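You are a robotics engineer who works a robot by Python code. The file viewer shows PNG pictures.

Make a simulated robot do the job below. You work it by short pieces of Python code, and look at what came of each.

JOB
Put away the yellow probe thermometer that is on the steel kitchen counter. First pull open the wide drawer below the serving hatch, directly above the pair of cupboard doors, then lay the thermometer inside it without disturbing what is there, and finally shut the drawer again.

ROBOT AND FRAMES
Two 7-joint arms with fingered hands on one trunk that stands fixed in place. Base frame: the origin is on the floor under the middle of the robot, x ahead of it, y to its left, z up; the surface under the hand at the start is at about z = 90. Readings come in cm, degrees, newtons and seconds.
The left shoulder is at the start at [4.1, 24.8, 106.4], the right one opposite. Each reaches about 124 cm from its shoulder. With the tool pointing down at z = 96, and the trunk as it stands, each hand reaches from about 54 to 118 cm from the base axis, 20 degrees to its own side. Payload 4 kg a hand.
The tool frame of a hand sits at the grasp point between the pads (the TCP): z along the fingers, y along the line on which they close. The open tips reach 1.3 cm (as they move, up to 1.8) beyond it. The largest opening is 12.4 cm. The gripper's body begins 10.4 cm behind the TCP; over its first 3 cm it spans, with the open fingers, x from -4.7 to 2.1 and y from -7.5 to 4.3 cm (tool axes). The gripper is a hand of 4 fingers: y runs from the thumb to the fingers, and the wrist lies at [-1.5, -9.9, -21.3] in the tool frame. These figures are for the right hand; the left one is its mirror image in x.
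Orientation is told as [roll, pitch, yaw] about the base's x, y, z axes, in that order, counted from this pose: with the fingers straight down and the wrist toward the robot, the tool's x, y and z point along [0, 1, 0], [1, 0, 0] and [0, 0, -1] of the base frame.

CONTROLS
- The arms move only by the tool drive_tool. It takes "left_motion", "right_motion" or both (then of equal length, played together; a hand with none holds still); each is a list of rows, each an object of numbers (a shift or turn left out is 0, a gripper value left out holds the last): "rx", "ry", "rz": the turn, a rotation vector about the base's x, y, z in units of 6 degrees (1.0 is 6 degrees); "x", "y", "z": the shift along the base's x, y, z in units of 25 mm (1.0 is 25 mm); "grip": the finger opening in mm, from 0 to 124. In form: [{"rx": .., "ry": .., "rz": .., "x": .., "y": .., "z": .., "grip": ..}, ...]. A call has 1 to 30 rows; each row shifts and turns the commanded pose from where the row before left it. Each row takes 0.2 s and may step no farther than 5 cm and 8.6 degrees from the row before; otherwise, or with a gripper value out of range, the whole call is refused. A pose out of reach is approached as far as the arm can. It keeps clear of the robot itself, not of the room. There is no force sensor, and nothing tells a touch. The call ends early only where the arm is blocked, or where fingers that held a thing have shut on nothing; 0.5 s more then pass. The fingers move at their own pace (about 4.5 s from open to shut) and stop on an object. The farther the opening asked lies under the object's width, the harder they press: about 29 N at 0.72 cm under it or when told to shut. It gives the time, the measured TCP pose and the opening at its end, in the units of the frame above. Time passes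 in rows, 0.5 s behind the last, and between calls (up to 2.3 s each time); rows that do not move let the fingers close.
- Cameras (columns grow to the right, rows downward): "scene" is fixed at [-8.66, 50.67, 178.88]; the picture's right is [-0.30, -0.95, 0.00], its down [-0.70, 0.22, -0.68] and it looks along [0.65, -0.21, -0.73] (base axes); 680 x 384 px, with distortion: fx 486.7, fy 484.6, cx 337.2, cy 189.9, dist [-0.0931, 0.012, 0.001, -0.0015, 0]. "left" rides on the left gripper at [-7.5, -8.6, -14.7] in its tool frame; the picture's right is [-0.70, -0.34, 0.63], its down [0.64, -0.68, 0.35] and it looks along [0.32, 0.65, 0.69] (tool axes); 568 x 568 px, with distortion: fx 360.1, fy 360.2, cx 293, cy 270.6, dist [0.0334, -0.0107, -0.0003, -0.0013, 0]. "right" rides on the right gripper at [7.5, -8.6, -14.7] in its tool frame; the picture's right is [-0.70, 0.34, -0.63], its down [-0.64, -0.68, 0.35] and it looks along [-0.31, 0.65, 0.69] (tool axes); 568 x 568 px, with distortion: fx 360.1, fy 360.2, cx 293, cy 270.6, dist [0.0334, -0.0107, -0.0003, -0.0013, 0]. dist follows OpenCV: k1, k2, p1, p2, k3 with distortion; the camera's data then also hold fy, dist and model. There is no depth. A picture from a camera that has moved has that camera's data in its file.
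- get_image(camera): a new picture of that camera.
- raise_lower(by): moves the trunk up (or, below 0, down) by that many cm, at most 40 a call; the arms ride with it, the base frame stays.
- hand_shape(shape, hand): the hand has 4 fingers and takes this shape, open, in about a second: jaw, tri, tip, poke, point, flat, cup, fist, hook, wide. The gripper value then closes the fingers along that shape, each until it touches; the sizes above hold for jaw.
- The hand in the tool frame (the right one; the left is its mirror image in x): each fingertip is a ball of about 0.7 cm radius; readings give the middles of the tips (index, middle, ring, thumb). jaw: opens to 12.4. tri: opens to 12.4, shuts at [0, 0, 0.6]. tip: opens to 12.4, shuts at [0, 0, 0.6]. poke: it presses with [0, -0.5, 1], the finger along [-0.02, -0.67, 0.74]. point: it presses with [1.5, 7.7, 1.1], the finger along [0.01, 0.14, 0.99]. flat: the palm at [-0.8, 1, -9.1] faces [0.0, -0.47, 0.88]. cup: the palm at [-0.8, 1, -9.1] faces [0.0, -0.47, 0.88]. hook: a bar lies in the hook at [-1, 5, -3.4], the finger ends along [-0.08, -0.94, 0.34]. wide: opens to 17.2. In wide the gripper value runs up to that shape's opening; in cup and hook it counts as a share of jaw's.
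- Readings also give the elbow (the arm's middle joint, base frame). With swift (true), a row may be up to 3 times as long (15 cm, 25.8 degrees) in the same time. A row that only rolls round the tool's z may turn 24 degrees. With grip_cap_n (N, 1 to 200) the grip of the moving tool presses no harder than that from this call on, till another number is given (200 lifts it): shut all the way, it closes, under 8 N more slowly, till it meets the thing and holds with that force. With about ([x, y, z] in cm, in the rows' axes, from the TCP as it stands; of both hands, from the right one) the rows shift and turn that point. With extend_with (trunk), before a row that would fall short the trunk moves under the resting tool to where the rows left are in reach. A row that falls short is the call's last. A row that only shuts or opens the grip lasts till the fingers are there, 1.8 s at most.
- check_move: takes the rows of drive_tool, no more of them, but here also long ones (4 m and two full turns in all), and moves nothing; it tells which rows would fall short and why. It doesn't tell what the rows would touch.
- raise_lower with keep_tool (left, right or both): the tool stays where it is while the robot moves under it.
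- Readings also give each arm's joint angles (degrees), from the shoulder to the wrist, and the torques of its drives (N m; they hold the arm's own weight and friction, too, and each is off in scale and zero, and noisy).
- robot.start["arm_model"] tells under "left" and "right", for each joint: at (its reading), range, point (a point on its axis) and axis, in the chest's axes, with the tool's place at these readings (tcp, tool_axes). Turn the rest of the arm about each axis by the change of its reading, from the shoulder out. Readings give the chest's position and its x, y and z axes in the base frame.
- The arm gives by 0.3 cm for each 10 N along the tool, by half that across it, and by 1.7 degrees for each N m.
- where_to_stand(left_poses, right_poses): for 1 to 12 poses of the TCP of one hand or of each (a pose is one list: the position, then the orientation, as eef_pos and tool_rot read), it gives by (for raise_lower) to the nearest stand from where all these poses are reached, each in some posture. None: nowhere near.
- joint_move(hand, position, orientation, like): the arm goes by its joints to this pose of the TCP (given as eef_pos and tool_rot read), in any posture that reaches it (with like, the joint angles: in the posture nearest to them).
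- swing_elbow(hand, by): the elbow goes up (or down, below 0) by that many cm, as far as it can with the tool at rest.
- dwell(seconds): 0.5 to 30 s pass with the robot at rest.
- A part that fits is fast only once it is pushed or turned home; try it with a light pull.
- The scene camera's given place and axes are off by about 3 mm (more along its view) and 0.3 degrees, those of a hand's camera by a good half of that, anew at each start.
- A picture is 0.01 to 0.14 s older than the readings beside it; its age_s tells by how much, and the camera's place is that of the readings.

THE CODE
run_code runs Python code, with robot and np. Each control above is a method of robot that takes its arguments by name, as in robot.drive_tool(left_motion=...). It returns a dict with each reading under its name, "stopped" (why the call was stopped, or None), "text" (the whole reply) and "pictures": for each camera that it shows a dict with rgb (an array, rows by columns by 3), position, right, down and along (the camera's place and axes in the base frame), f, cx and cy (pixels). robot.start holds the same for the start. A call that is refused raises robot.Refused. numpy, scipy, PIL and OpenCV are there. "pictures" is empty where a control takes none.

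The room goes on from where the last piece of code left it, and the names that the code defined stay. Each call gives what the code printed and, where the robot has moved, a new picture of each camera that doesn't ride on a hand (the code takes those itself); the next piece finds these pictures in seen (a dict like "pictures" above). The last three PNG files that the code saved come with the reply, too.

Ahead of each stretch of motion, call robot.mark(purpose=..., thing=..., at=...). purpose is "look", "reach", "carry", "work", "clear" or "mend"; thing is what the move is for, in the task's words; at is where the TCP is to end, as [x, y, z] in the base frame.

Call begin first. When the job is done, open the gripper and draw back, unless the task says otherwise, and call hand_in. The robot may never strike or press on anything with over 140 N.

Request:
begin()

```text
The code runs in /workdir/runs/start0.
t: 0.0
left_eef_pos: [62.83, 57.99, 116.86]
left_tool_rot: [-0.1, 0.0, 0.0]
left_width: 12.36
left_shape: jaw
left_fingertips: [[-0.82, 6.92, 0.58], [0.87, 6.95, 0.45], [2.62, 6.96, 0.03], [0.01, -6.93, 0.05]]
left_joint angles: [75.1, 66.1, -16.5, 104.0, 72.4, -108.6, 20.5]
left_joint torques: [18.24, 13.06, 16.51, 1.24, -0.27, 0.92, 0.14]
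left_elbow: [25.55, 71.77, 100.98]
right_eef_pos: [86.18, -4.86, 109.75]
right_tool_rot: [-0.1, 0.0, 0.0]
right_width: 12.38
right_shape: jaw
right_fingertips: [[0.85, 6.89, 0.49], [-0.9, 6.88, 0.43], [-2.54, 6.94, -0.03], [0.0, -6.87, 0.15]]
right_joint angles: [107.7, 26.7, -74.5, 86.6, -115.0, 90.3, -123.5]
right_joint torques: [48.13, -0.49, 16.82, -0.73, -0.93, -0.37, -0.3]
right_elbow: [51.53, -45.05, 114.92]
trunk travel left (down, up): [-22.7, 25.1]
chest position: [0.88, 0.25, 106.85]
chest axes: [[0.9878, -0.0004, -0.156], [0.0, 1.0, -0.0029], [0.156, 0.0028, 0.9878]]
at 0 s; pictures: scene
```

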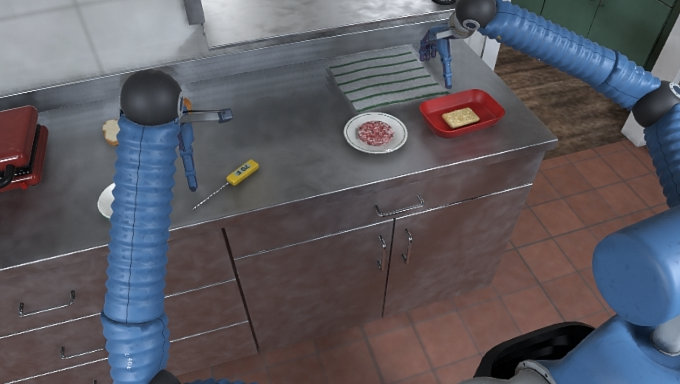

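```python
from PIL import Image
import cv2, json
print(robot.start.keys())
print(robot.start['arm_model'])
P={}
for c in ['scene','left','right']:
    r=robot.get_image(camera=c)
    p=r['pictures'][c]; P[c]=p
    print(c,{k:v for k,v in p.items() if k!='rgb'})
    im=Image.fromarray(p['rgb'])
    im=im.resize((im.width*2,im.height*2),Image.LANCZOS)
    im.save(c+'0.png')
```

```text
dict_keys(['stopped', 'text', 't', 'left_eef_pos', 'left_tool_rot', 'left_width', 'left_shape', 'left_fingertips', 'left_joint angles', 'left_joint torques', 'left_elbow', 'right_eef_pos', 'right_tool_rot', 'right_width', 'right_shape', 'right_fingertips', 'right_joint angles', 'right_joint torques', 'right_elbow', 'trunk travel left (down, up)', 'chest position', 'chest axes', 'pictures', 'arm_model'])
{'left': {'at': [75.09, 66.1, -16.54, 103.99, 72.4, -108.6, 20.48], 'range': [[-66.0, 170.0], [-23.0, 147.0], [-147.0, 147.0], [2.0, 144.0], [-164.0, 164.0], [-115.0, 115.0], [-172.0, 172.0]], 'point': [[3.37, 15.97, 0.18], [3.37, 24.5, 0.2], [9.48, 38.77, -1.35], [25.54, 71.64, -1.82], [33.26, 69.63, 11.8], [45.8, 58.69, 39.88], [49.77, 58.71, 36.08]], 'axis': [[0.0004, -1.0, -0.0028], [0.2518, -0.0026, 0.9678], [-0.3916, -0.9147, 0.0994], [0.7767, -0.3866, -0.4974], [-0.384, 0.3353, -0.8603], [-0.2411, -0.9358, -0.2571], [-0.7222, -0.0039, 0.6917]], 'slides': [False, False, False, False, False, False, False], 'tcp': [59.0, 57.29, 20.42], 'tool_axes': [[-0.0009, 1.0, 0.0047], [0.987, 0.0002, 0.1605], [0.1605, 0.0048, -0.987]]}, 'right': {'at': [107.73, 26.68, -74.55, 86.64, -114.97, 90.27, -123.49], 'range': [[-66.0, 170.0], [-23.0, 147.0], [-147.0, 147.0], [2.0, 144.0], [-164.0, 164.0], [-115.0, 115.0], [-172.0, 172.0]], 'point': [[3.39, -16.58, 0.09], [3.39, -25.11, 0.06], [16.65, -32.12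, 4.36], [48.78, -45.33, 15.82], [57.61, -34.37, 22.96], [69.95, -7.2, 36.19], [73.92, -7.18, 32.39]], 'axis': [[0.0004, -1.0, -0.0028], [0.3098, 0.0028, -0.9508], [0.8498, -0.4494, 0.2756], [-0.4123, -0.2407, 0.8787], [0.3778, 0.8325, 0.4053], [-0.5775, 0.554, -0.5996], [0.7219, 0.0037, -0.692]], 'slides': [False, False, False, False, False, False, False], 'tcp': [83.14, -5.6, 16.74], 'tool_axes': [[-0.0008, 1.0, 0.0046], [0.9871, 0.0, 0.1601], [0.1601, 0.0046, -0.9871]]}}
scene {'position': array([ -8.66,  50.67, 178.88]), 'right': array([-0.3015, -0.9535,  0.    ]), 'down': array([-0.6978,  0.2206, -0.6815]), 'along': array([ 0.6498, -0.2055, -0.7318]), 'f': 486.7, 'cx': 337.2, 'cy': 189.9, 'fy': 484.6, 'dist': array([-0.0931,  0.012 ,  0.001 , -0.0015,  0.    ]), 'model': 'radial', 'age_s': 0.11}
left {'position': array([ 54.28,  50.57, 131.53]), 'right': array([-0.3382, -0.6969, -0.6324]), 'down': array([-0.6816,  0.6447, -0.346 ]), 'along': array([ 0.6488,  0.3141, -0.6931]), 'f': 360.1, 'cx': 293.0, 'cy': 270.6, 'fy': 360.2, 'dist': array([ 0.0334, -0.0107, -0.0003, -0.0013,  0.    ]), 'model': 'radial', 'age_s': 0.127}
right {'position': array([ 77.49,   2.48, 124.54]), 'right': array([ 0.3372, -0.6958,  0.6343]), 'down': array([-0.6818, -0.645 , -0.3451]), 'along': array([ 0.6492, -0.3161, -0.6919]), 'f': 360.1, 'cx': 293.0, 'cy': 270.6, 'fy': 360.2, 'dist': array([ 0.0334, -0.0107, -0.0003, -0.0013,  0.    ]), 'model': 'radial', 'age_s': 0.12}
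at 0 s; pictures: scene0.png, left0.png, right0.png
```

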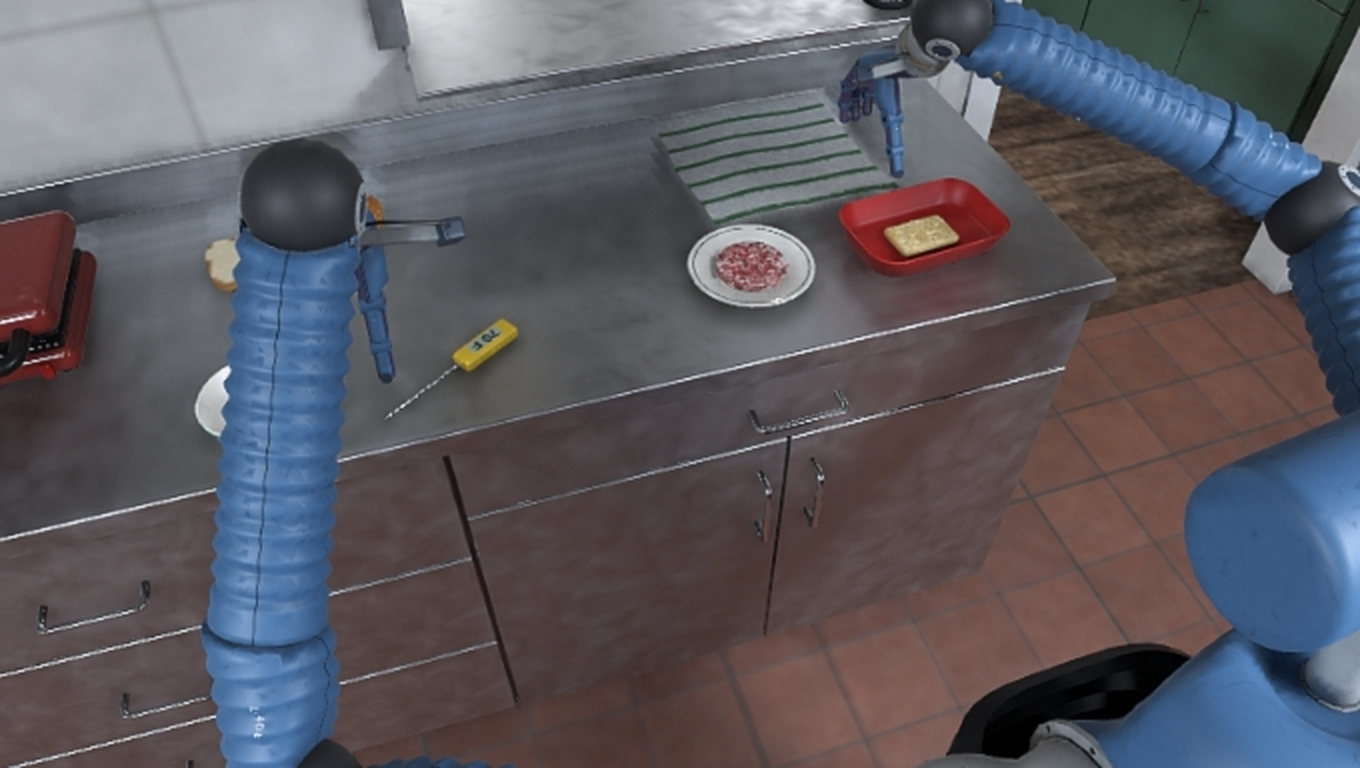

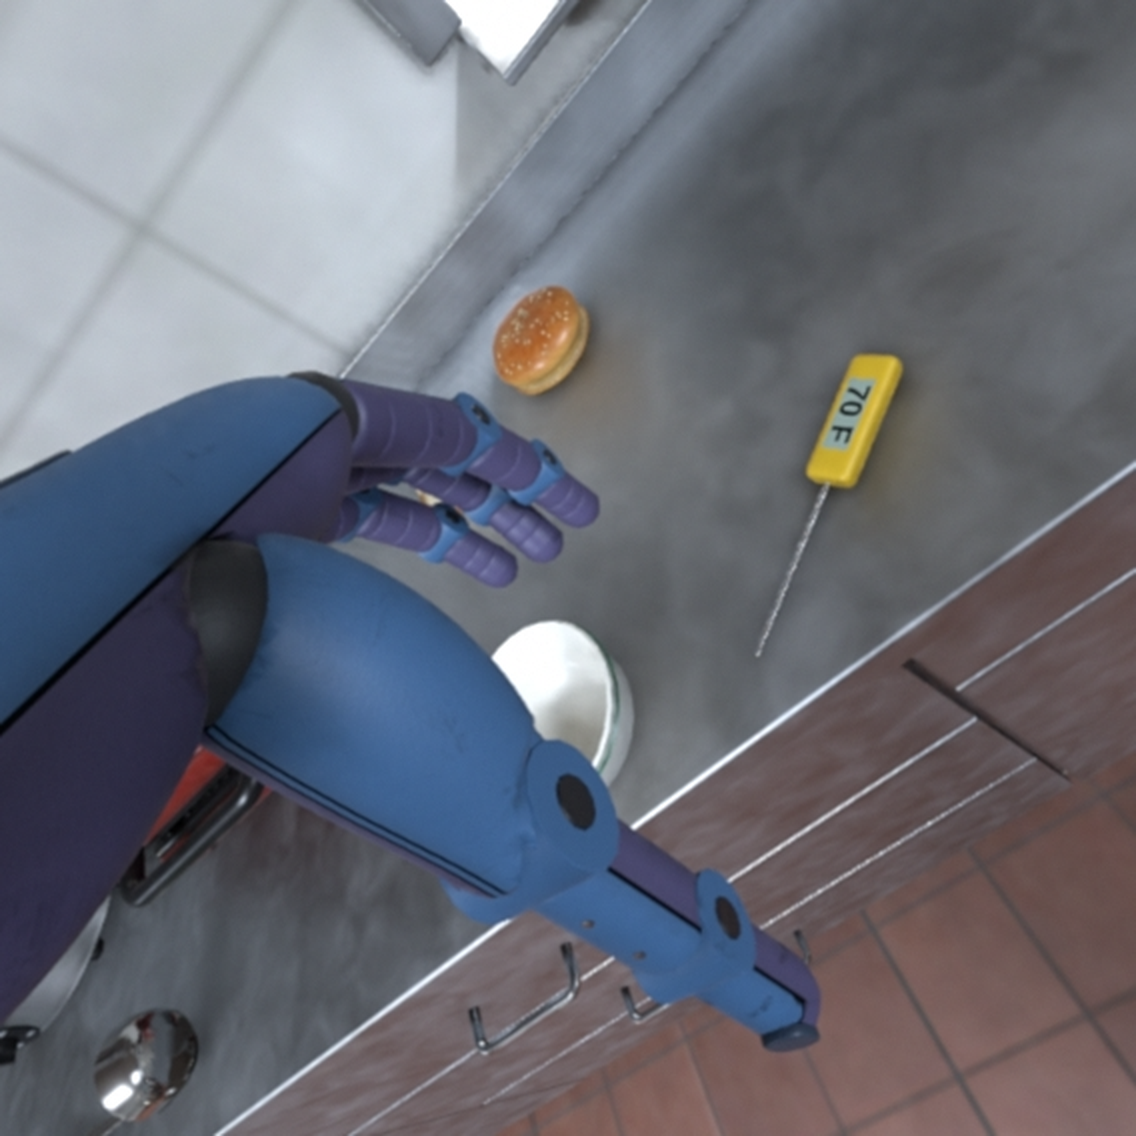

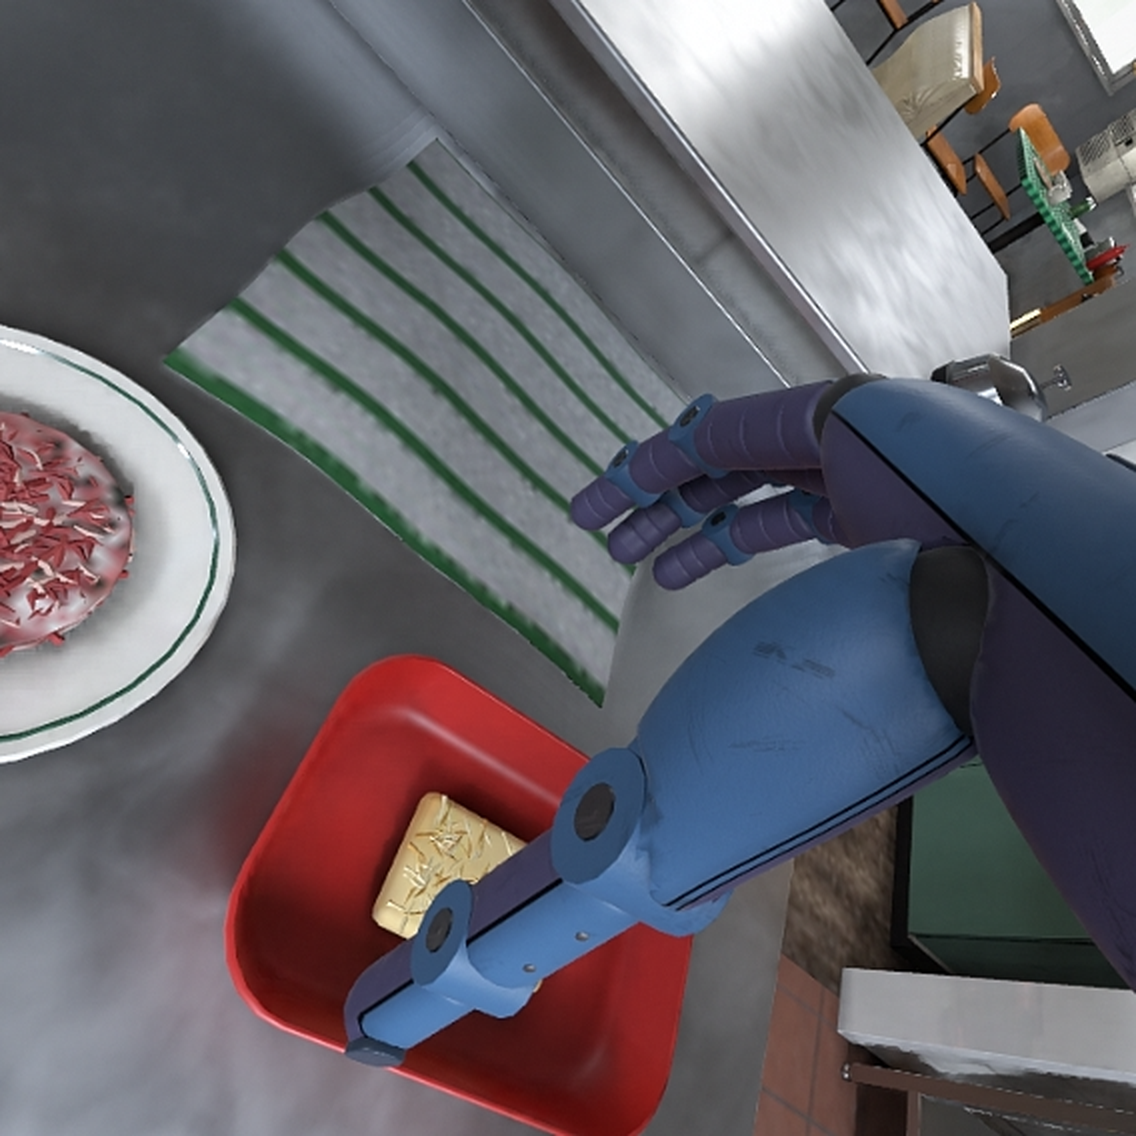

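```python
from scipy.spatial.transform import Rotation as Rot
from PIL import ImageDraw
np.set_printoptions(precision=2,suppress=True,linewidth=150)
def Kof(p): return np.array([[p['f'],0,p['cx']],[0,p['fy'],p['cy']],[0,0,1.]])
def Rof(p): return np.array([p['right'],p['down'],p['along']])
def ray(p,uv):
    n=cv2.undistortPoints(np.array([[uv]],float),Kof(p),np.array(p['dist']))[0,0]
    d=Rof(p).T@np.array([n[0],n[1],1]); return np.array(p['position']),d/np.linalg.norm(d)
def onplane(p,uv,ax,val):
    o,d=ray(p,uv); return o+d*(val-o[ax])/d[ax]
def proj(p,X):
    X=np.atleast_2d(np.array(X,float)); Xc=(X-p['position'])@Rof(p).T
    return cv2.projectPoints(Xc,np.zeros(3),np.zeros(3),Kof(p),np.array(p['dist']))[0][:,0]
def tri(*obs):
    A=np.zeros((3,3));b=np.zeros(3);rs=[ray(p,uv) for p,uv in obs]
    for o,d in rs:
        M=np.eye(3)-np.outer(d,d);A+=M;b+=M@o
    X=np.linalg.solve(A,b)
    return X,[round(float(np.linalg.norm(np.cross(X-o,d))),2) for o,d in rs]
def crop(p,box,s,name,pts=None,step=10):
    x0,y0,x1,y1=box
    im=Image.fromarray(p['rgb']).crop(box).resize(((x1-x0)*s,(y1-y0)*s),Image.BICUBIC)
    d=ImageDraw.Draw(im)
    for x in range((x0//step+1)*step,x1,step):
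        X=(x-x0+.5)*s; d.line([X,0,X,8],fill='yellow'); d.text((X+2,8),str(x),fill='yellow')
    for y in range((y0//step+1)*step,y1,step):
        Y=(y-y0+.5)*s; d.line([0,Y,8,Y],fill='yellow'); d.text((10,Y-4),str(y),fill='yellow')
    if pts is not None:
        for u,v in pts:
            X=(u-x0+.5)*s;Y=(v-y0+.5)*s; d.ellipse([X-2,Y-2,X+2,Y+2],outline='lime')
    im.save(name)
crop(P['scene'],(350,170,450,280),10,'a.png')
crop(P['scene'],(180,145,280,245),10,'b.png')
crop(P['left'],(360,160,500,360),6,'c.png')
```

```text
at 0 s; pictures: a.png, b.png, c.png
```

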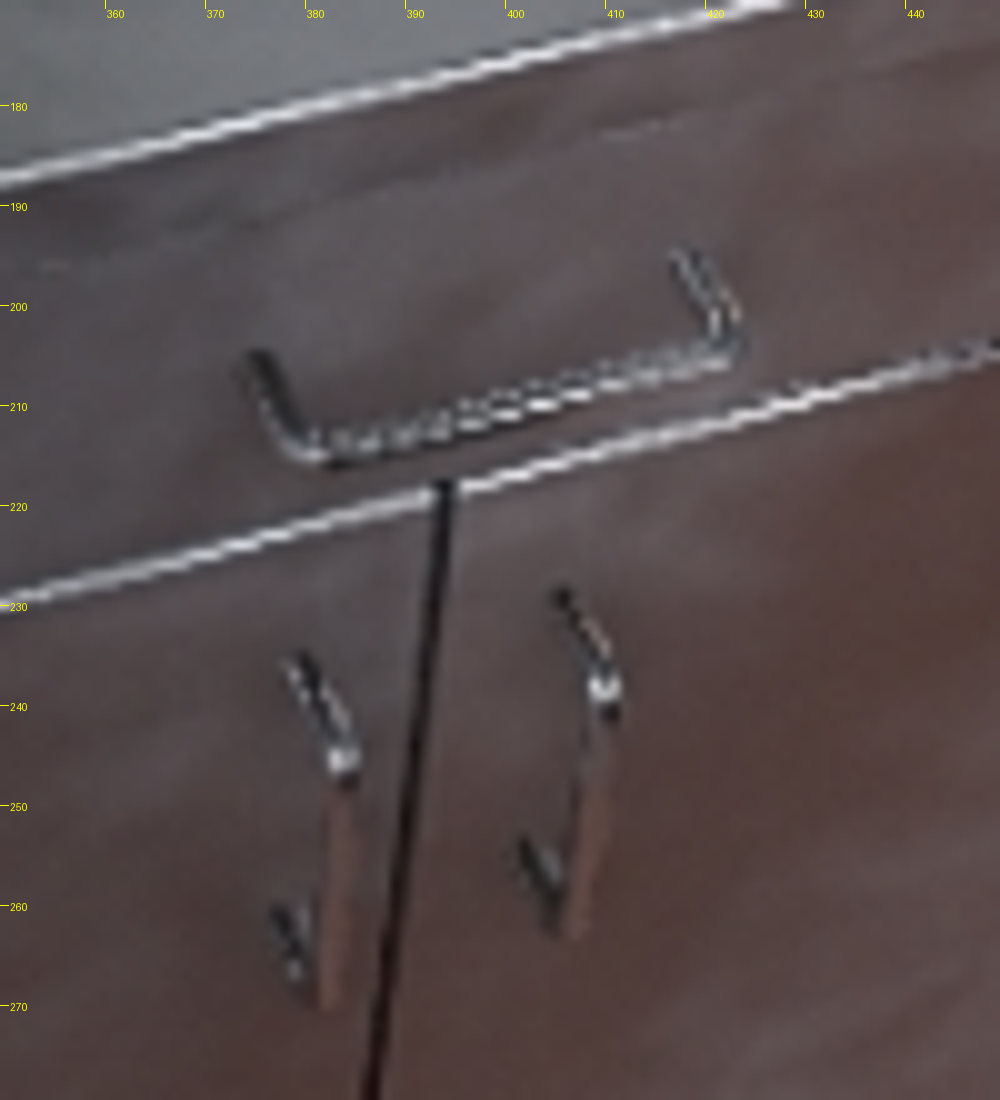

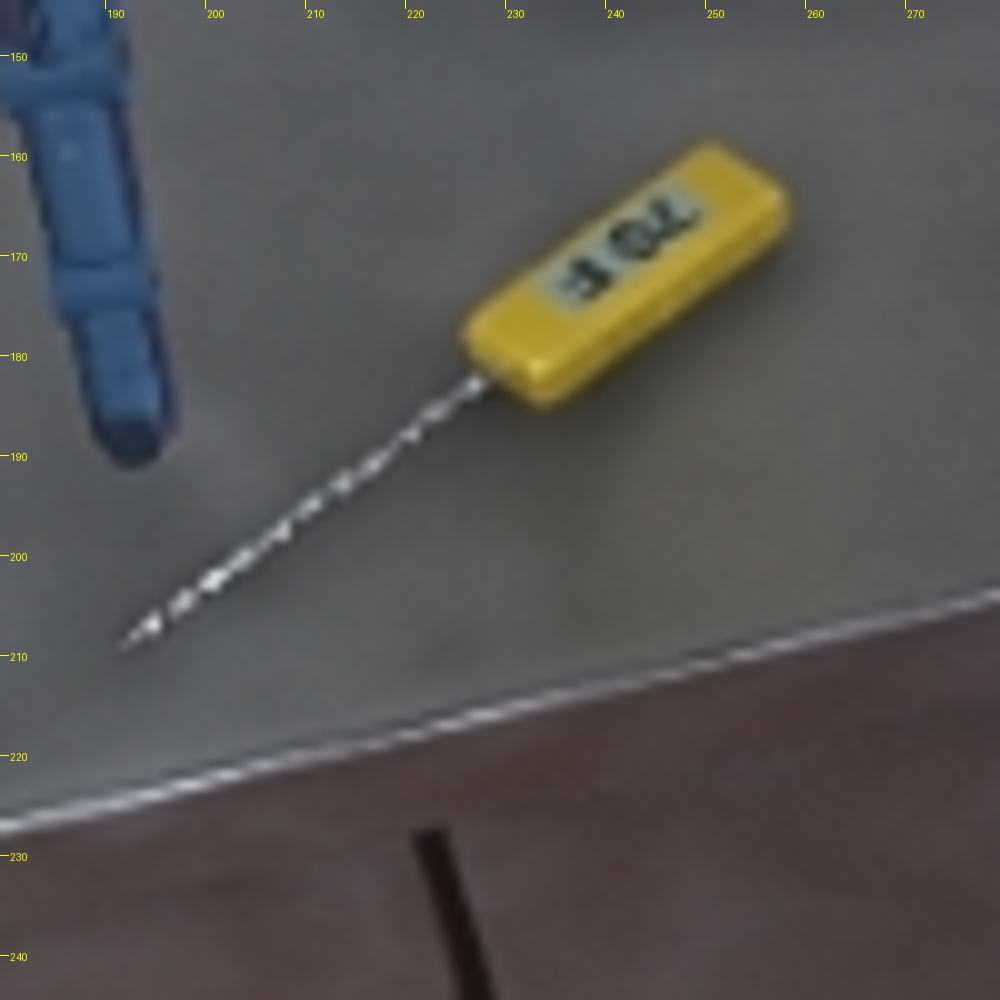

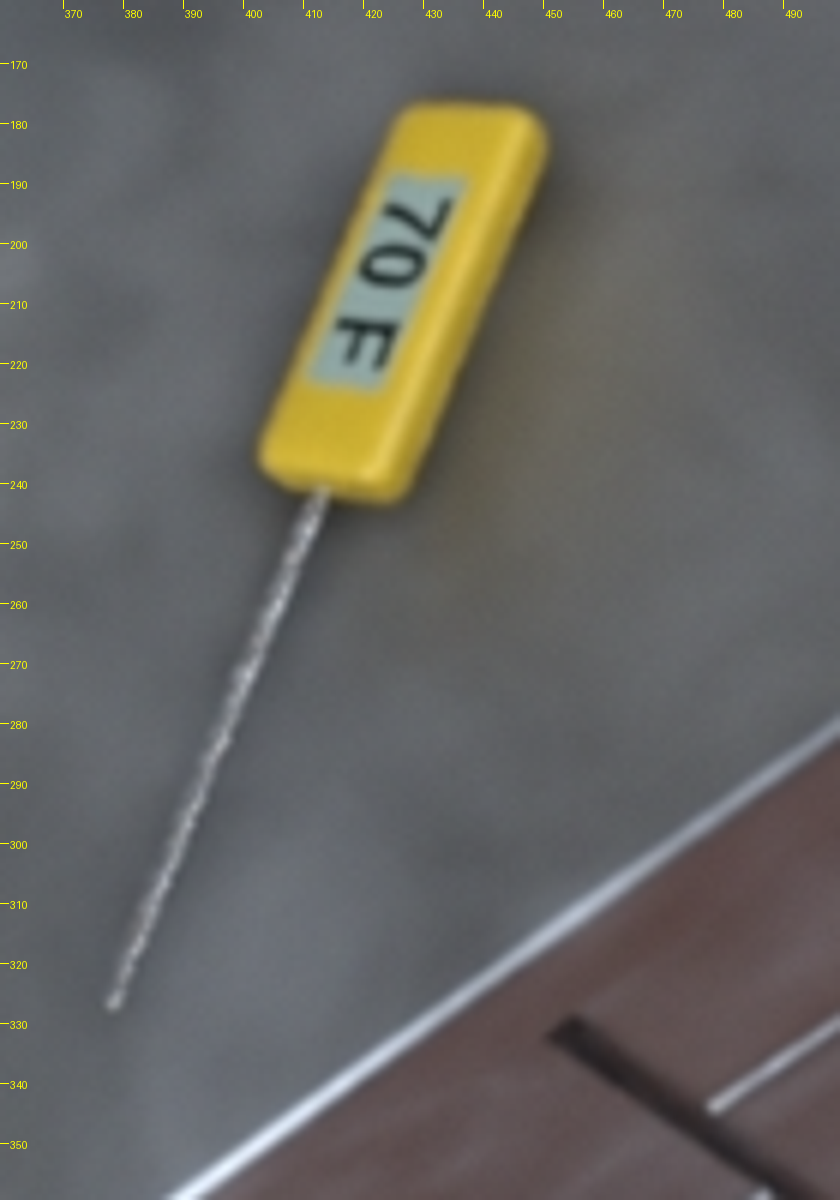

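```python
S,L,Rr=P['scene'],P['left'],P['right']
print('tip',tri((S,(191.8,209)),(L,(378.3,327.5))))
print('root',tri((S,(228.5,182)),(L,(413,241))))
print('0',tri((S,(243,168.3)),(L,(424.7,203.5))))
print('F',tri((S,(238,172.3)),(L,(420.5,215.5))))
print('gap top',tri((S,(222.5,227.3)),(L,(452.8,330.3))))
print('gap bottom',tri((S,(258,351)),(L,(533.5,388))))
print('door top left',tri((S,(235,259.5)),(L,(478,344.3))))
print('towel',tri((S,(357.5,112)),(Rr,(82,180))),tri((S,(326.5,60)),(Rr,(219,69))))
for uv in [(180,227),(228,216),(279,204),(350,187.3),(400,175.8),(426,169.8),(556,140),(2,269)]:
    print('edge',onplane(S,uv,2,90))
for uv in [(390,359),(455,312),(499,280.5),(110,567)]:
    print('edgeL',onplane(L,uv,2,90))
crop(S,(200,210,300,370),6,'a.png')
crop(L,(440,270,568,400),8,'b.png')
crop(S,(470,110,590,300),5,'c.png')
```

```text
tip (array([75.5 , 61.75, 89.7 ]), [0.54, 0.54])
root (array([84.4 , 51.67, 86.94]), [0.41, 0.41])
0 (array([88.13, 47.1 , 87.01]), [0.4, 0.4])
F (array([86.67, 48.65, 87.39]), [0.39, 0.39])
gap top (array([72.11, 55.48, 83.98]), [0.3, 0.3])
gap bottom (array([75.57, 56.12,  4.91]), [0.84, 0.84])
door top left (array([74.35, 55.15, 66.62]), [0.77, 0.77])
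towel (array([98.9 , 10.78, 90.26]), [0.56, 0.56]) (array([126.24,  11.78,  91.96]), [0.45, 0.45])
edge [70.   64.51 90.  ]
edge [69.97 53.12 90.  ]
edge [70.04 40.62 90.  ]
edge [70.15 22.38 90.  ]
edge [70.14  8.82 90.  ]
edge [70.14  1.47 90.  ]
edge [ 70.1 -39.2  90. ]
edge [ 69.76 105.06  90.  ]
edgeL [71.42 63.04 90.  ]
edgeL [71.43 53.67 90.  ]
edgeL [71.42 48.07 90.  ]
edgeL [ 71.17 124.98  90.  ]
at 0 s; pictures: a.png, b.png, c.png
```

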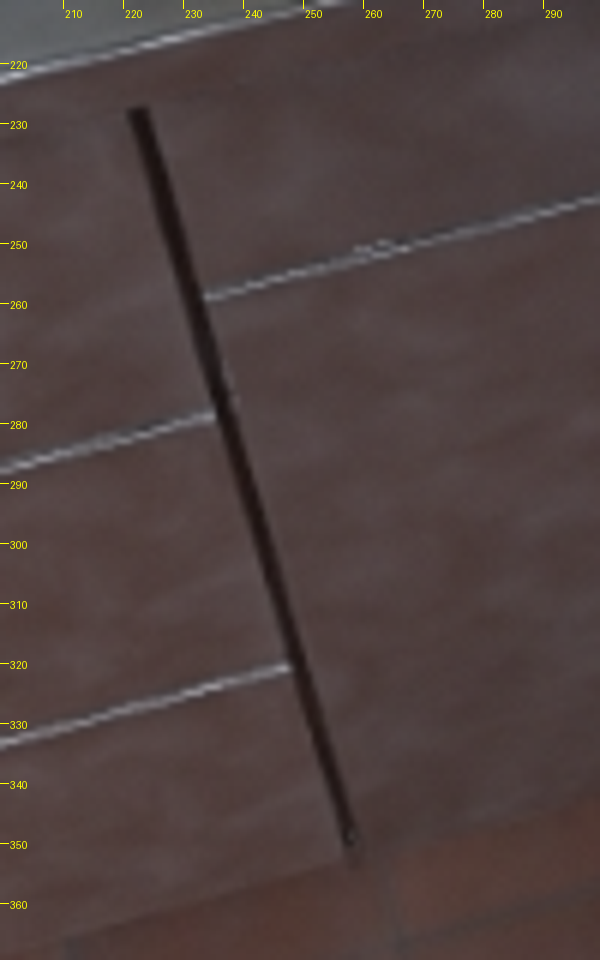

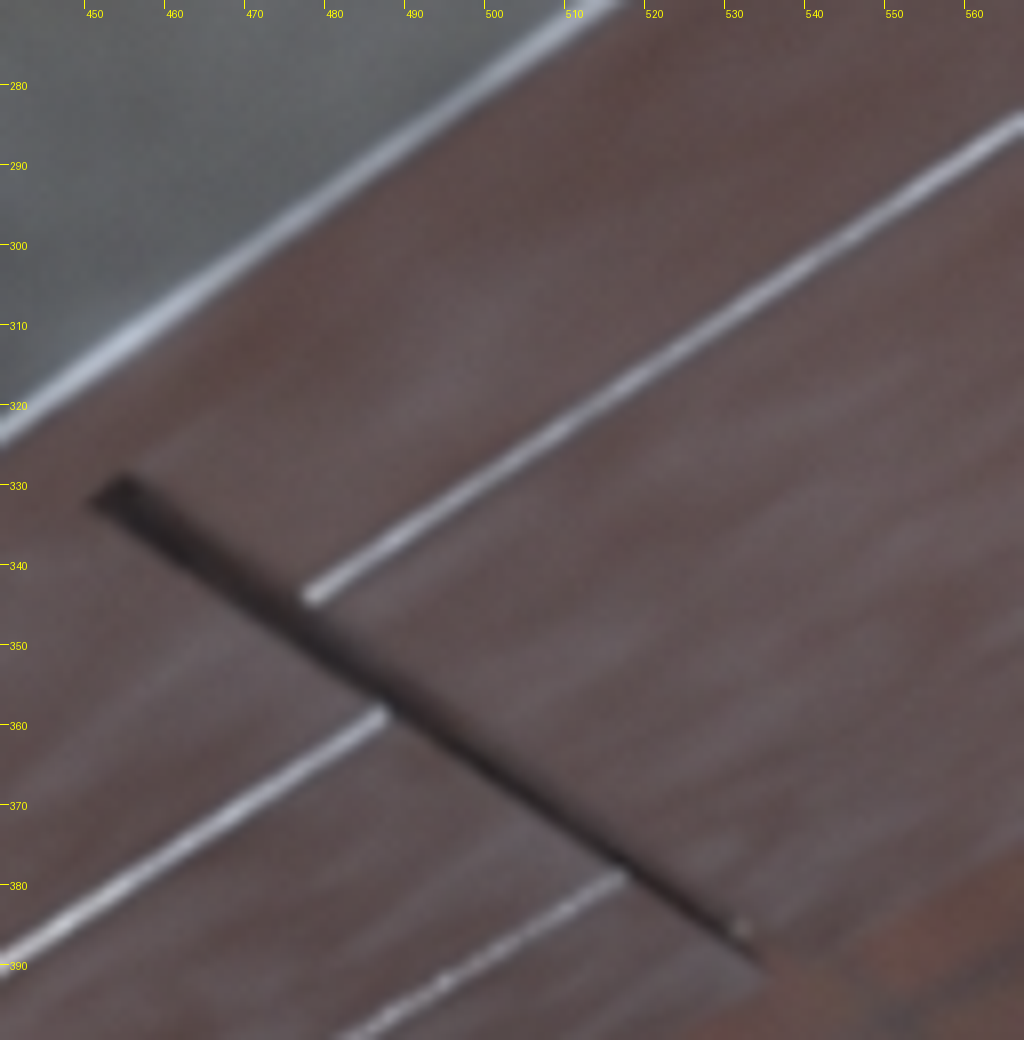

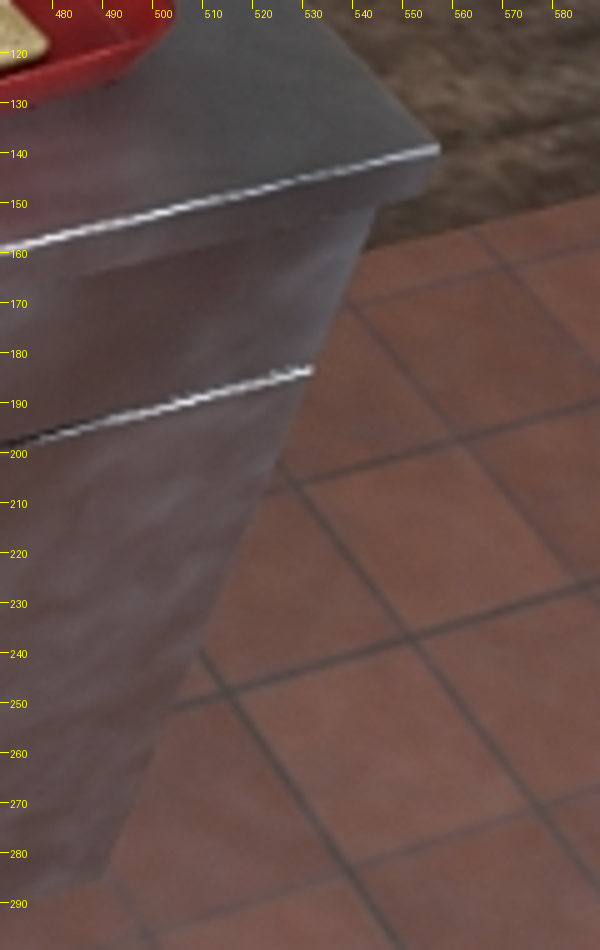

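```python
R0=np.array([[0,1,0],[1,0,0],[0,0,-1.]]).T
def Rm(rpy): return Rot.from_euler('xyz',rpy,degrees=True).as_matrix()@R0
def rpy(R): return Rot.from_matrix(R@R0.T).as_euler('xyz',degrees=True)
st=robot.start
def tips(r,h): return np.array(r[h+'_eef_pos'])+np.array(r[h+'_fingertips'])@Rm(r[h+'_tool_rot']).T
print(proj(S,tips(st,'left')),proj(S,tips(st,'right')))
crop(S,(400,10,490,100),10,'a.png',proj(S,tips(st,'right')))
crop(S,(160,110,250,200),10,'b.png',proj(S,tips(st,'left')))
for xf in (72,73,74):
    a=onplane(S,(375,205.5),0,xf);b=onplane(S,(418,195.3),0,xf)
    z=(a[2]+b[2])/2
    print(xf,'feet',a,b,'bar',onplane(S,(379.5,215),2,z),onplane(S,(423,204.5),2,z),onplane(S,(401,209.8),2,z))
    print('  door top',onplane(S,(394,218.7),0,xf),onplane(S,(233.5,259),0,xf),onplane(S,(532,183.5),0,xf),'L',onplane(L,(477.5,344.5),0,xf))
    print('  gap top',onplane(S,(222.5,227.3),0,xf),onplane(L,(452.8,330.3),0,xf))
    print('  d2',onplane(S,(235.5,278.7),0,xf),onplane(L,(487.8,358.3),0,xf),'d3',onplane(S,(247.7,320.7),0,xf),onplane(L,(517.5,378.5),0,xf))
crop(L,(220,460,330,540),9,'c.png')
```

```text
[[186.37 136.53]
 [177.62 137.69]
 [168.16 137.88]
 [188.37 183.61]] [[417.69  56.91]
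 [423.7   55.73]
 [429.38  53.2 ]
 [443.86  83.69]]
72 feet [72.   14.27 78.2 ] [72.    1.35 78.1 ] bar [68.47 14.29 78.15] [68.37  1.46 78.15] [68.42  8.02 78.15]
  door top [72.    7.89 70.16] [72.   54.64 69.98] [ 72.   -39.04  70.26] L [72.   55.33 74.6 ]
  gap top [72.   55.18 84.01] [72.   55.73 84.41]
  d2 [72.   55.57 60.57] [72.   56.17 66.2 ] d3 [72.   55.57 35.41] [72.   56.16 43.32]
73 feet [73.   13.82 76.95] [73.    0.74 76.85] bar [69.42 13.84 76.9 ] [69.33  0.85 76.9 ] [69.38  7.49 76.9 ]
  door top [73.    7.36 68.81] [73.   54.69 68.63] [ 73.   -40.15  68.91] L [73.   55.6  71.39]
  gap top [73.   55.24 82.84] [73.   56.02 81.75]
  d2 [73.   55.63 59.1 ] [73.   56.49 62.51] d3 [73.   55.63 33.64] [73.   56.48 38.34]
74 feet [74.   13.37 75.71] [74.    0.13 75.6 ] bar [70.38 13.39 75.66] [70.28  0.24 75.66] [70.34  6.97 75.66]
  door top [74.    6.83 67.46] [74.   54.74 67.28] [ 74.   -41.26  67.56] L [74.   55.87 68.18]
  gap top [74.   55.29 81.66] [74.   56.31 79.09]
  d2 [74.   55.69 57.64] [74.   56.81 58.82] d3 [74.   55.69 31.86] [74.   56.79 33.36]
at 0 s; pictures: a.png, b.png, c.png
```

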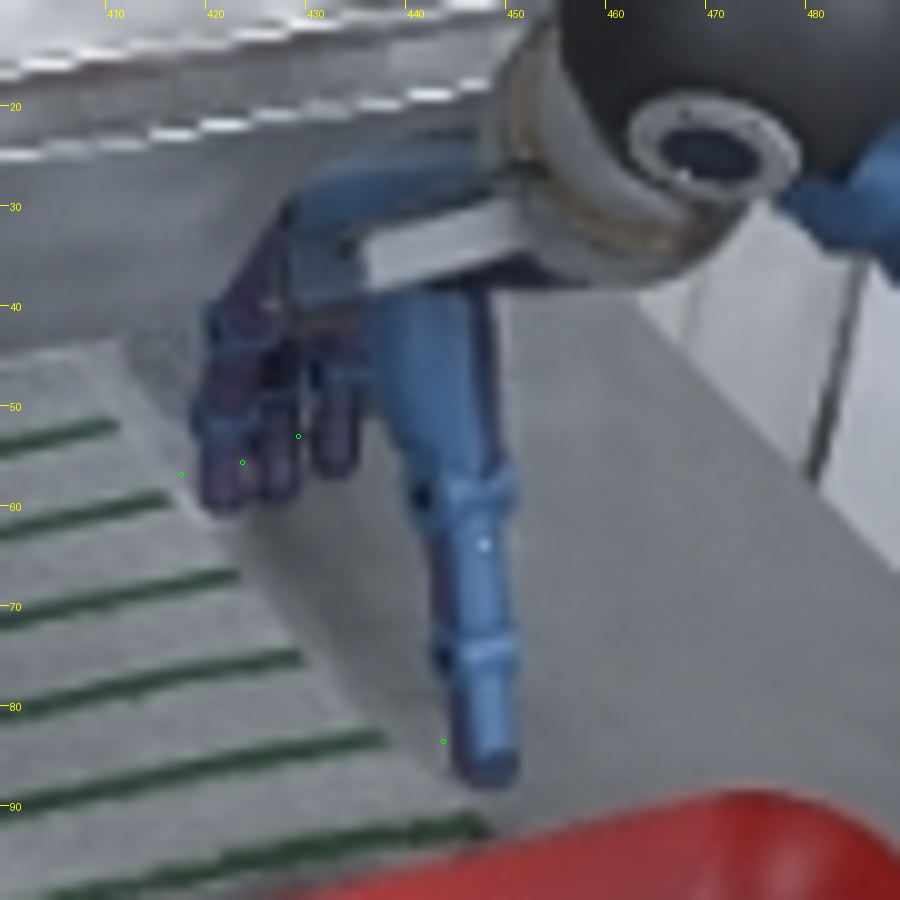

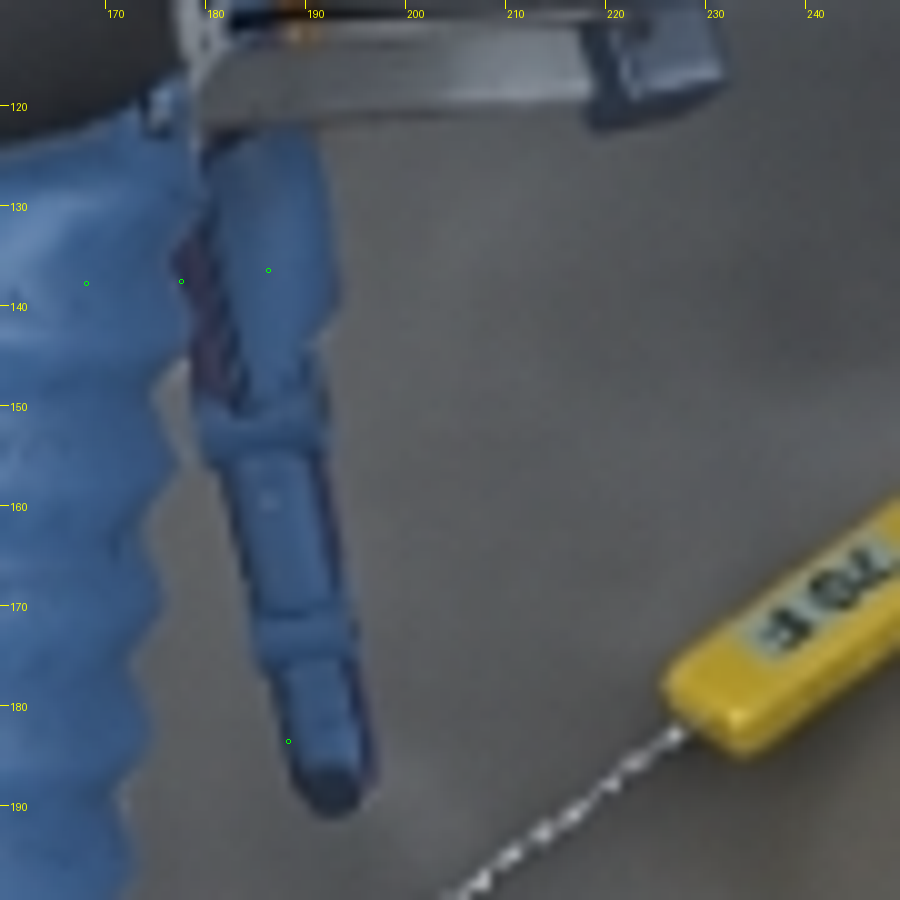

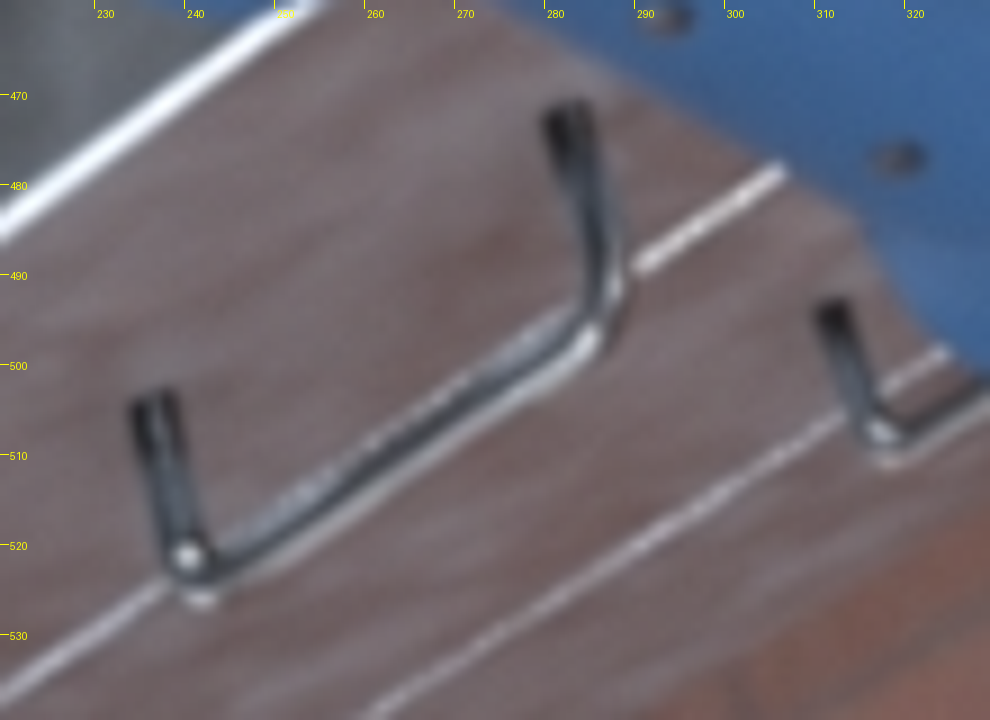

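```python
from scipy.optimize import least_squares
def adj(p,x):
    q=dict(p); R=Rof(p)
    Rn=Rot.from_rotvec(np.radians(x[:3])).as_matrix()@R
    q['right'],q['down'],q['along']=Rn; q['position']=np.array(p['position'])+R.T@x[3:6]
    return q
shared=[((191.8,209),(378.3,327.5)),((228.5,182),(413,241)),((243,168.3),(424.7,203.5)),((238,172.3),(420.5,215.5)),
 ((233.5,259),(477.5,344.5)),((235.5,278.7),(487.8,358.3)),((247.7,320.7),(517.5,378.5))]
tR=tips(st,'right');tL=tips(st,'left')
known=[(tR[0],(422,58.3)),(tR[1],(427,57.3)),(tR[2],(433,54.8)),(tR[3],(448,85.3)),(tL[3],(192.7,186.5))]
def res(x):
    s=adj(S,x[:6]);l=adj(L,x[6:12]);r=adj(Rr,x[12:18]);out=[]
    out+=list(x[:3]/.3)+list(x[3:6]/[.3,.3,.6])
    for k in (6,12): out+=list(x[k:k+3]/.17)+list(x[k+3:k+6]/[.17,.17,.3])
    for X,uv in known: out+=list((proj(s,X)[0]-uv)/.8)
    for a,b in shared:
        X,_=tri((s,a),(l,b)); out+=list((proj(s,X)[0]-a)/.6)+list((proj(l,X)[0]-b)/.6)
    X,_=tri((s,(357.5,112)),(r,(82,180))); out+=list((proj(s,X)[0]-(357.5,112))/1.5)+list((proj(r,X)[0]-(82,180))/1.5)
    ex,ez=x[18:20]
    for uv in [(180,227),(228,216),(279,204),(350,187.3),(400,175.8),(426,169.8),(556,139.3)]: out.append((onplane(s,uv,2,ez)[0]-ex)/.15)
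    for uv in [(390,359),(455,312),(499,280.5),(220,485),(252,461)]: out.append((onplane(l,uv,2,ez)[0]-ex)/.1)
    out.append((ez-89.9)/.5)
    return np.array(out)
sol=least_squares(res,np.r_[np.zeros(18),71,90]);print(sol.x,sol.cost)
xs=sol.x[:6];S1=adj(S,xs);L1=adj(L,sol.x[6:12])
for a,b in shared: print(tri((S1,a),(L1,b)))
for xf in (73.5,74,74.5):
    a=onplane(S1,(375,205.5),0,xf);b=onplane(S1,(418,195.3),0,xf);z=(a[2]+b[2])/2
    print(xf,'feet',a,b,'bar',onplane(S1,(401,209.8),2,z),'door top',onplane(S1,(394,218.7),0,xf))
print(proj(L,tL),proj(Rr,tR))
crop(L,(180,180,440,560),3,'a.png',proj(L,tL),step=20)
crop(Rr,(140,180,400,560),3,'b.png',proj(Rr,tR),step=20)
```

```text
[-0.19  0.4  -0.2  -0.18 -0.14  0.22 -0.04 -0.04 -0.08 -0.02  0.04 -0.08 -0.01 -0.   -0.    0.   -0.01 -0.   71.49 89.59] 4.455069313350733
(array([75.12, 61.96, 90.93]), [0.03, 0.03])
(array([82.13, 52.01, 90.3 ]), [0.06, 0.06])
(array([84.36, 47.76, 91.81]), [0.04, 0.04])
(array([83.42, 49.18, 91.71]), [0.02, 0.02])
(array([73.47, 55.68, 69.6 ]), [0.07, 0.07])
(array([73.59, 56.66, 60.02]), [0.05, 0.05])
(array([73.61, 56.73, 34.85]), [0.02, 0.02])
73.5 feet [73.5  14.9  77.64] [73.5   1.9  77.49] bar [69.89  8.61 77.56] door top [73.5   8.56 69.57]
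74 feet [74.   14.68 77.02] [74.    1.6  76.87] bar [70.36  8.36 76.95] door top [74.   8.3 68.9]
74.5 feet [74.5  14.46 76.4 ] [74.5   1.31 76.25] bar [70.84  8.1  76.33] door top [74.5   8.04 68.24]
[[290.02 254.49]
 [270.33 270.78]
 [247.68 285.83]
 [388.94 506.23]] [[294.22 252.19]
 [313.62 269.85]
 [335.72 283.  ]
 [193.74 498.72]]
at 0 s; pictures: a.png, b.png
```

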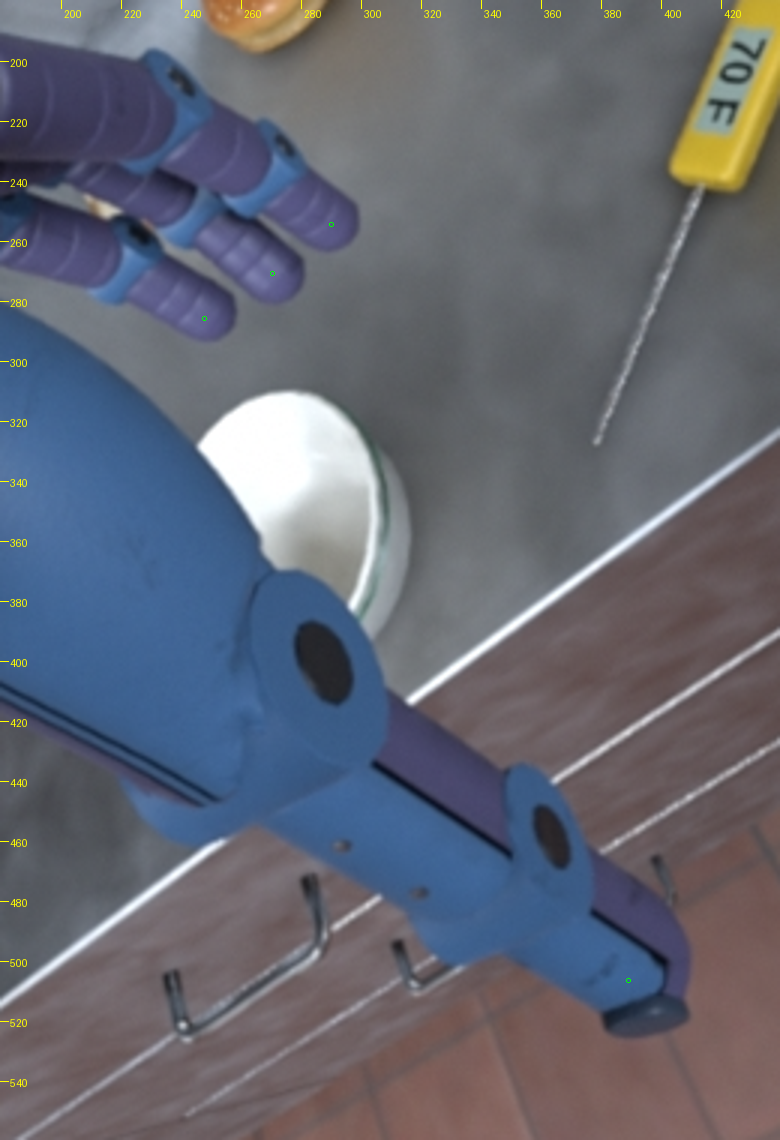

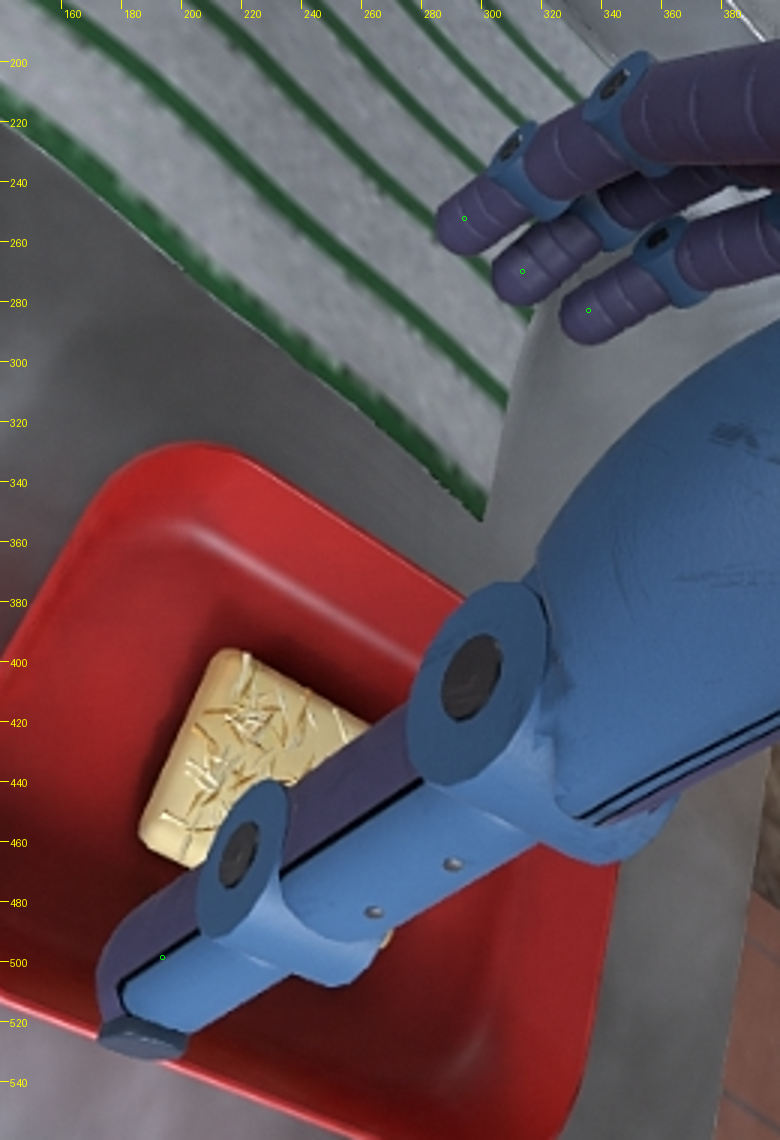

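```python
def row(p0,Ra,p1,Rb,grip=None):
    d=(np.array(p1)-np.array(p0))/2.5; w=np.degrees(Rot.from_matrix(Rb@Ra.T).as_rotvec())/6
    r=dict(x=float(d[0]),y=float(d[1]),z=float(d[2]),rx=float(w[0]),ry=float(w[1]),rz=float(w[2]))
    if grip is not None: r['grip']=float(grip)
    return r
cmd={h:(np.array(st[h+'_eef_pos']),Rm(st[h+'_tool_rot'])) for h in ('left','right')}
def rows_of(h,poses):
    p,R=cmd[h];out=[]
    for q in poses:
        out.append(row(p,R,q[0],q[1],q[2] if len(q)>2 else None));p,R=q[0],q[1]
    return out
HB=np.array([-1,5,-3.4]); bar=np.array([69.9,8.5,77.6])
for pitch in (-40,-50,-60,-70):
    R=Rm([0,pitch,0]);t=bar-R@HB
    poses=[(np.array([66,3,100.]),Rm([0,pitch*.5,0])),(t+[-9,0,6],R),(t+[0,0,4],R),(t,R),(t+[-15,0,0],R),(t+[-22,0,0],R),(t+[-26,0,0],R),(t+[-30,0,0],R),(t+[-35,0,0],R)]
    r=robot.check_move(right_motion=rows_of('right',poses));print(pitch,t,r['text'])
print(r.keys())
```

```text
-40 [68.26  9.5  71.78] right hand would fall short: row 7, 8, 9 (row 7: the arm would meet the robot's body; short by 2.3 cm and 0.0 degrees; no clear posture reaches the last pose from here; it does with the tool turned by [0.0, 15.0, 0.0] degrees about the base axes; with extend_with the robot looks for a place from which the rows are in reach)
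right fingertips at the last pose, as now bent (base frame): [[38.7, 10.1, 76.0], [38.7, 8.4, 76.0], [38.4, 6.7, 76.4], [27.8, 9.3, 67.4]]
-50 [69.29  9.5  71.58] right hand would fall short: row 6, 7, 8, 9 (row 6: the arm would meet the robot's body; short by 5.9 cm and 0.0 degrees; no clear posture reaches the last pose from here; it does with the tool turned by [0.0, 30.0, 0.0] degrees about the base axes; with extend_with the robot looks for a place from which the rows are in reach)
right fingertips at the last pose, as now bent (base frame): [[38.9, 10.1, 76.7], [38.9, 8.4, 76.7], [38.6, 6.7, 77.1], [29.7, 9.3, 66.4]]
-60 [70.34  9.5  71.57] right hand would fall short: row 4, 5, 6, 7, 8, 9 (row 4: joint 3, 5 at its end (1 is at the shoulder); short by 3.1 cm and 1.0 degrees; no clear posture reaches the last pose from here; with extend_with the robot looks for a place from which the rows are in reach)
right fingertips at the last pose, as now bent (base frame): [[39.0, 10.1, 77.4], [39.0, 8.4, 77.4], [38.6, 6.7, 77.8], [31.8, 9.3, 65.7]]
-70 [71.38  9.5  71.74] right hand would fall short: row 2, 3, 4, 5, 6, 7, 8, 9 (row 2: joint 3, 6 at its end (1 is at the shoulder); short by 4.3 cm and 7.0 degrees; no clear posture reaches the last pose from here; with extend_with the robot looks for a place from which the rows are in reach)
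right fingertips at the last pose, as now bent (base frame): [[39.0, 10.1, 78.2], [39.0, 8.4, 78.2], [38.6, 6.7, 78.4], [33.9, 9.3, 65.4]]
dict_keys(['stopped', 'text', 'right hand would fall short', 'right fingertips at the last pose, as now bent (base frame)', 'pictures'])
at 0 s; pictures: scene
```

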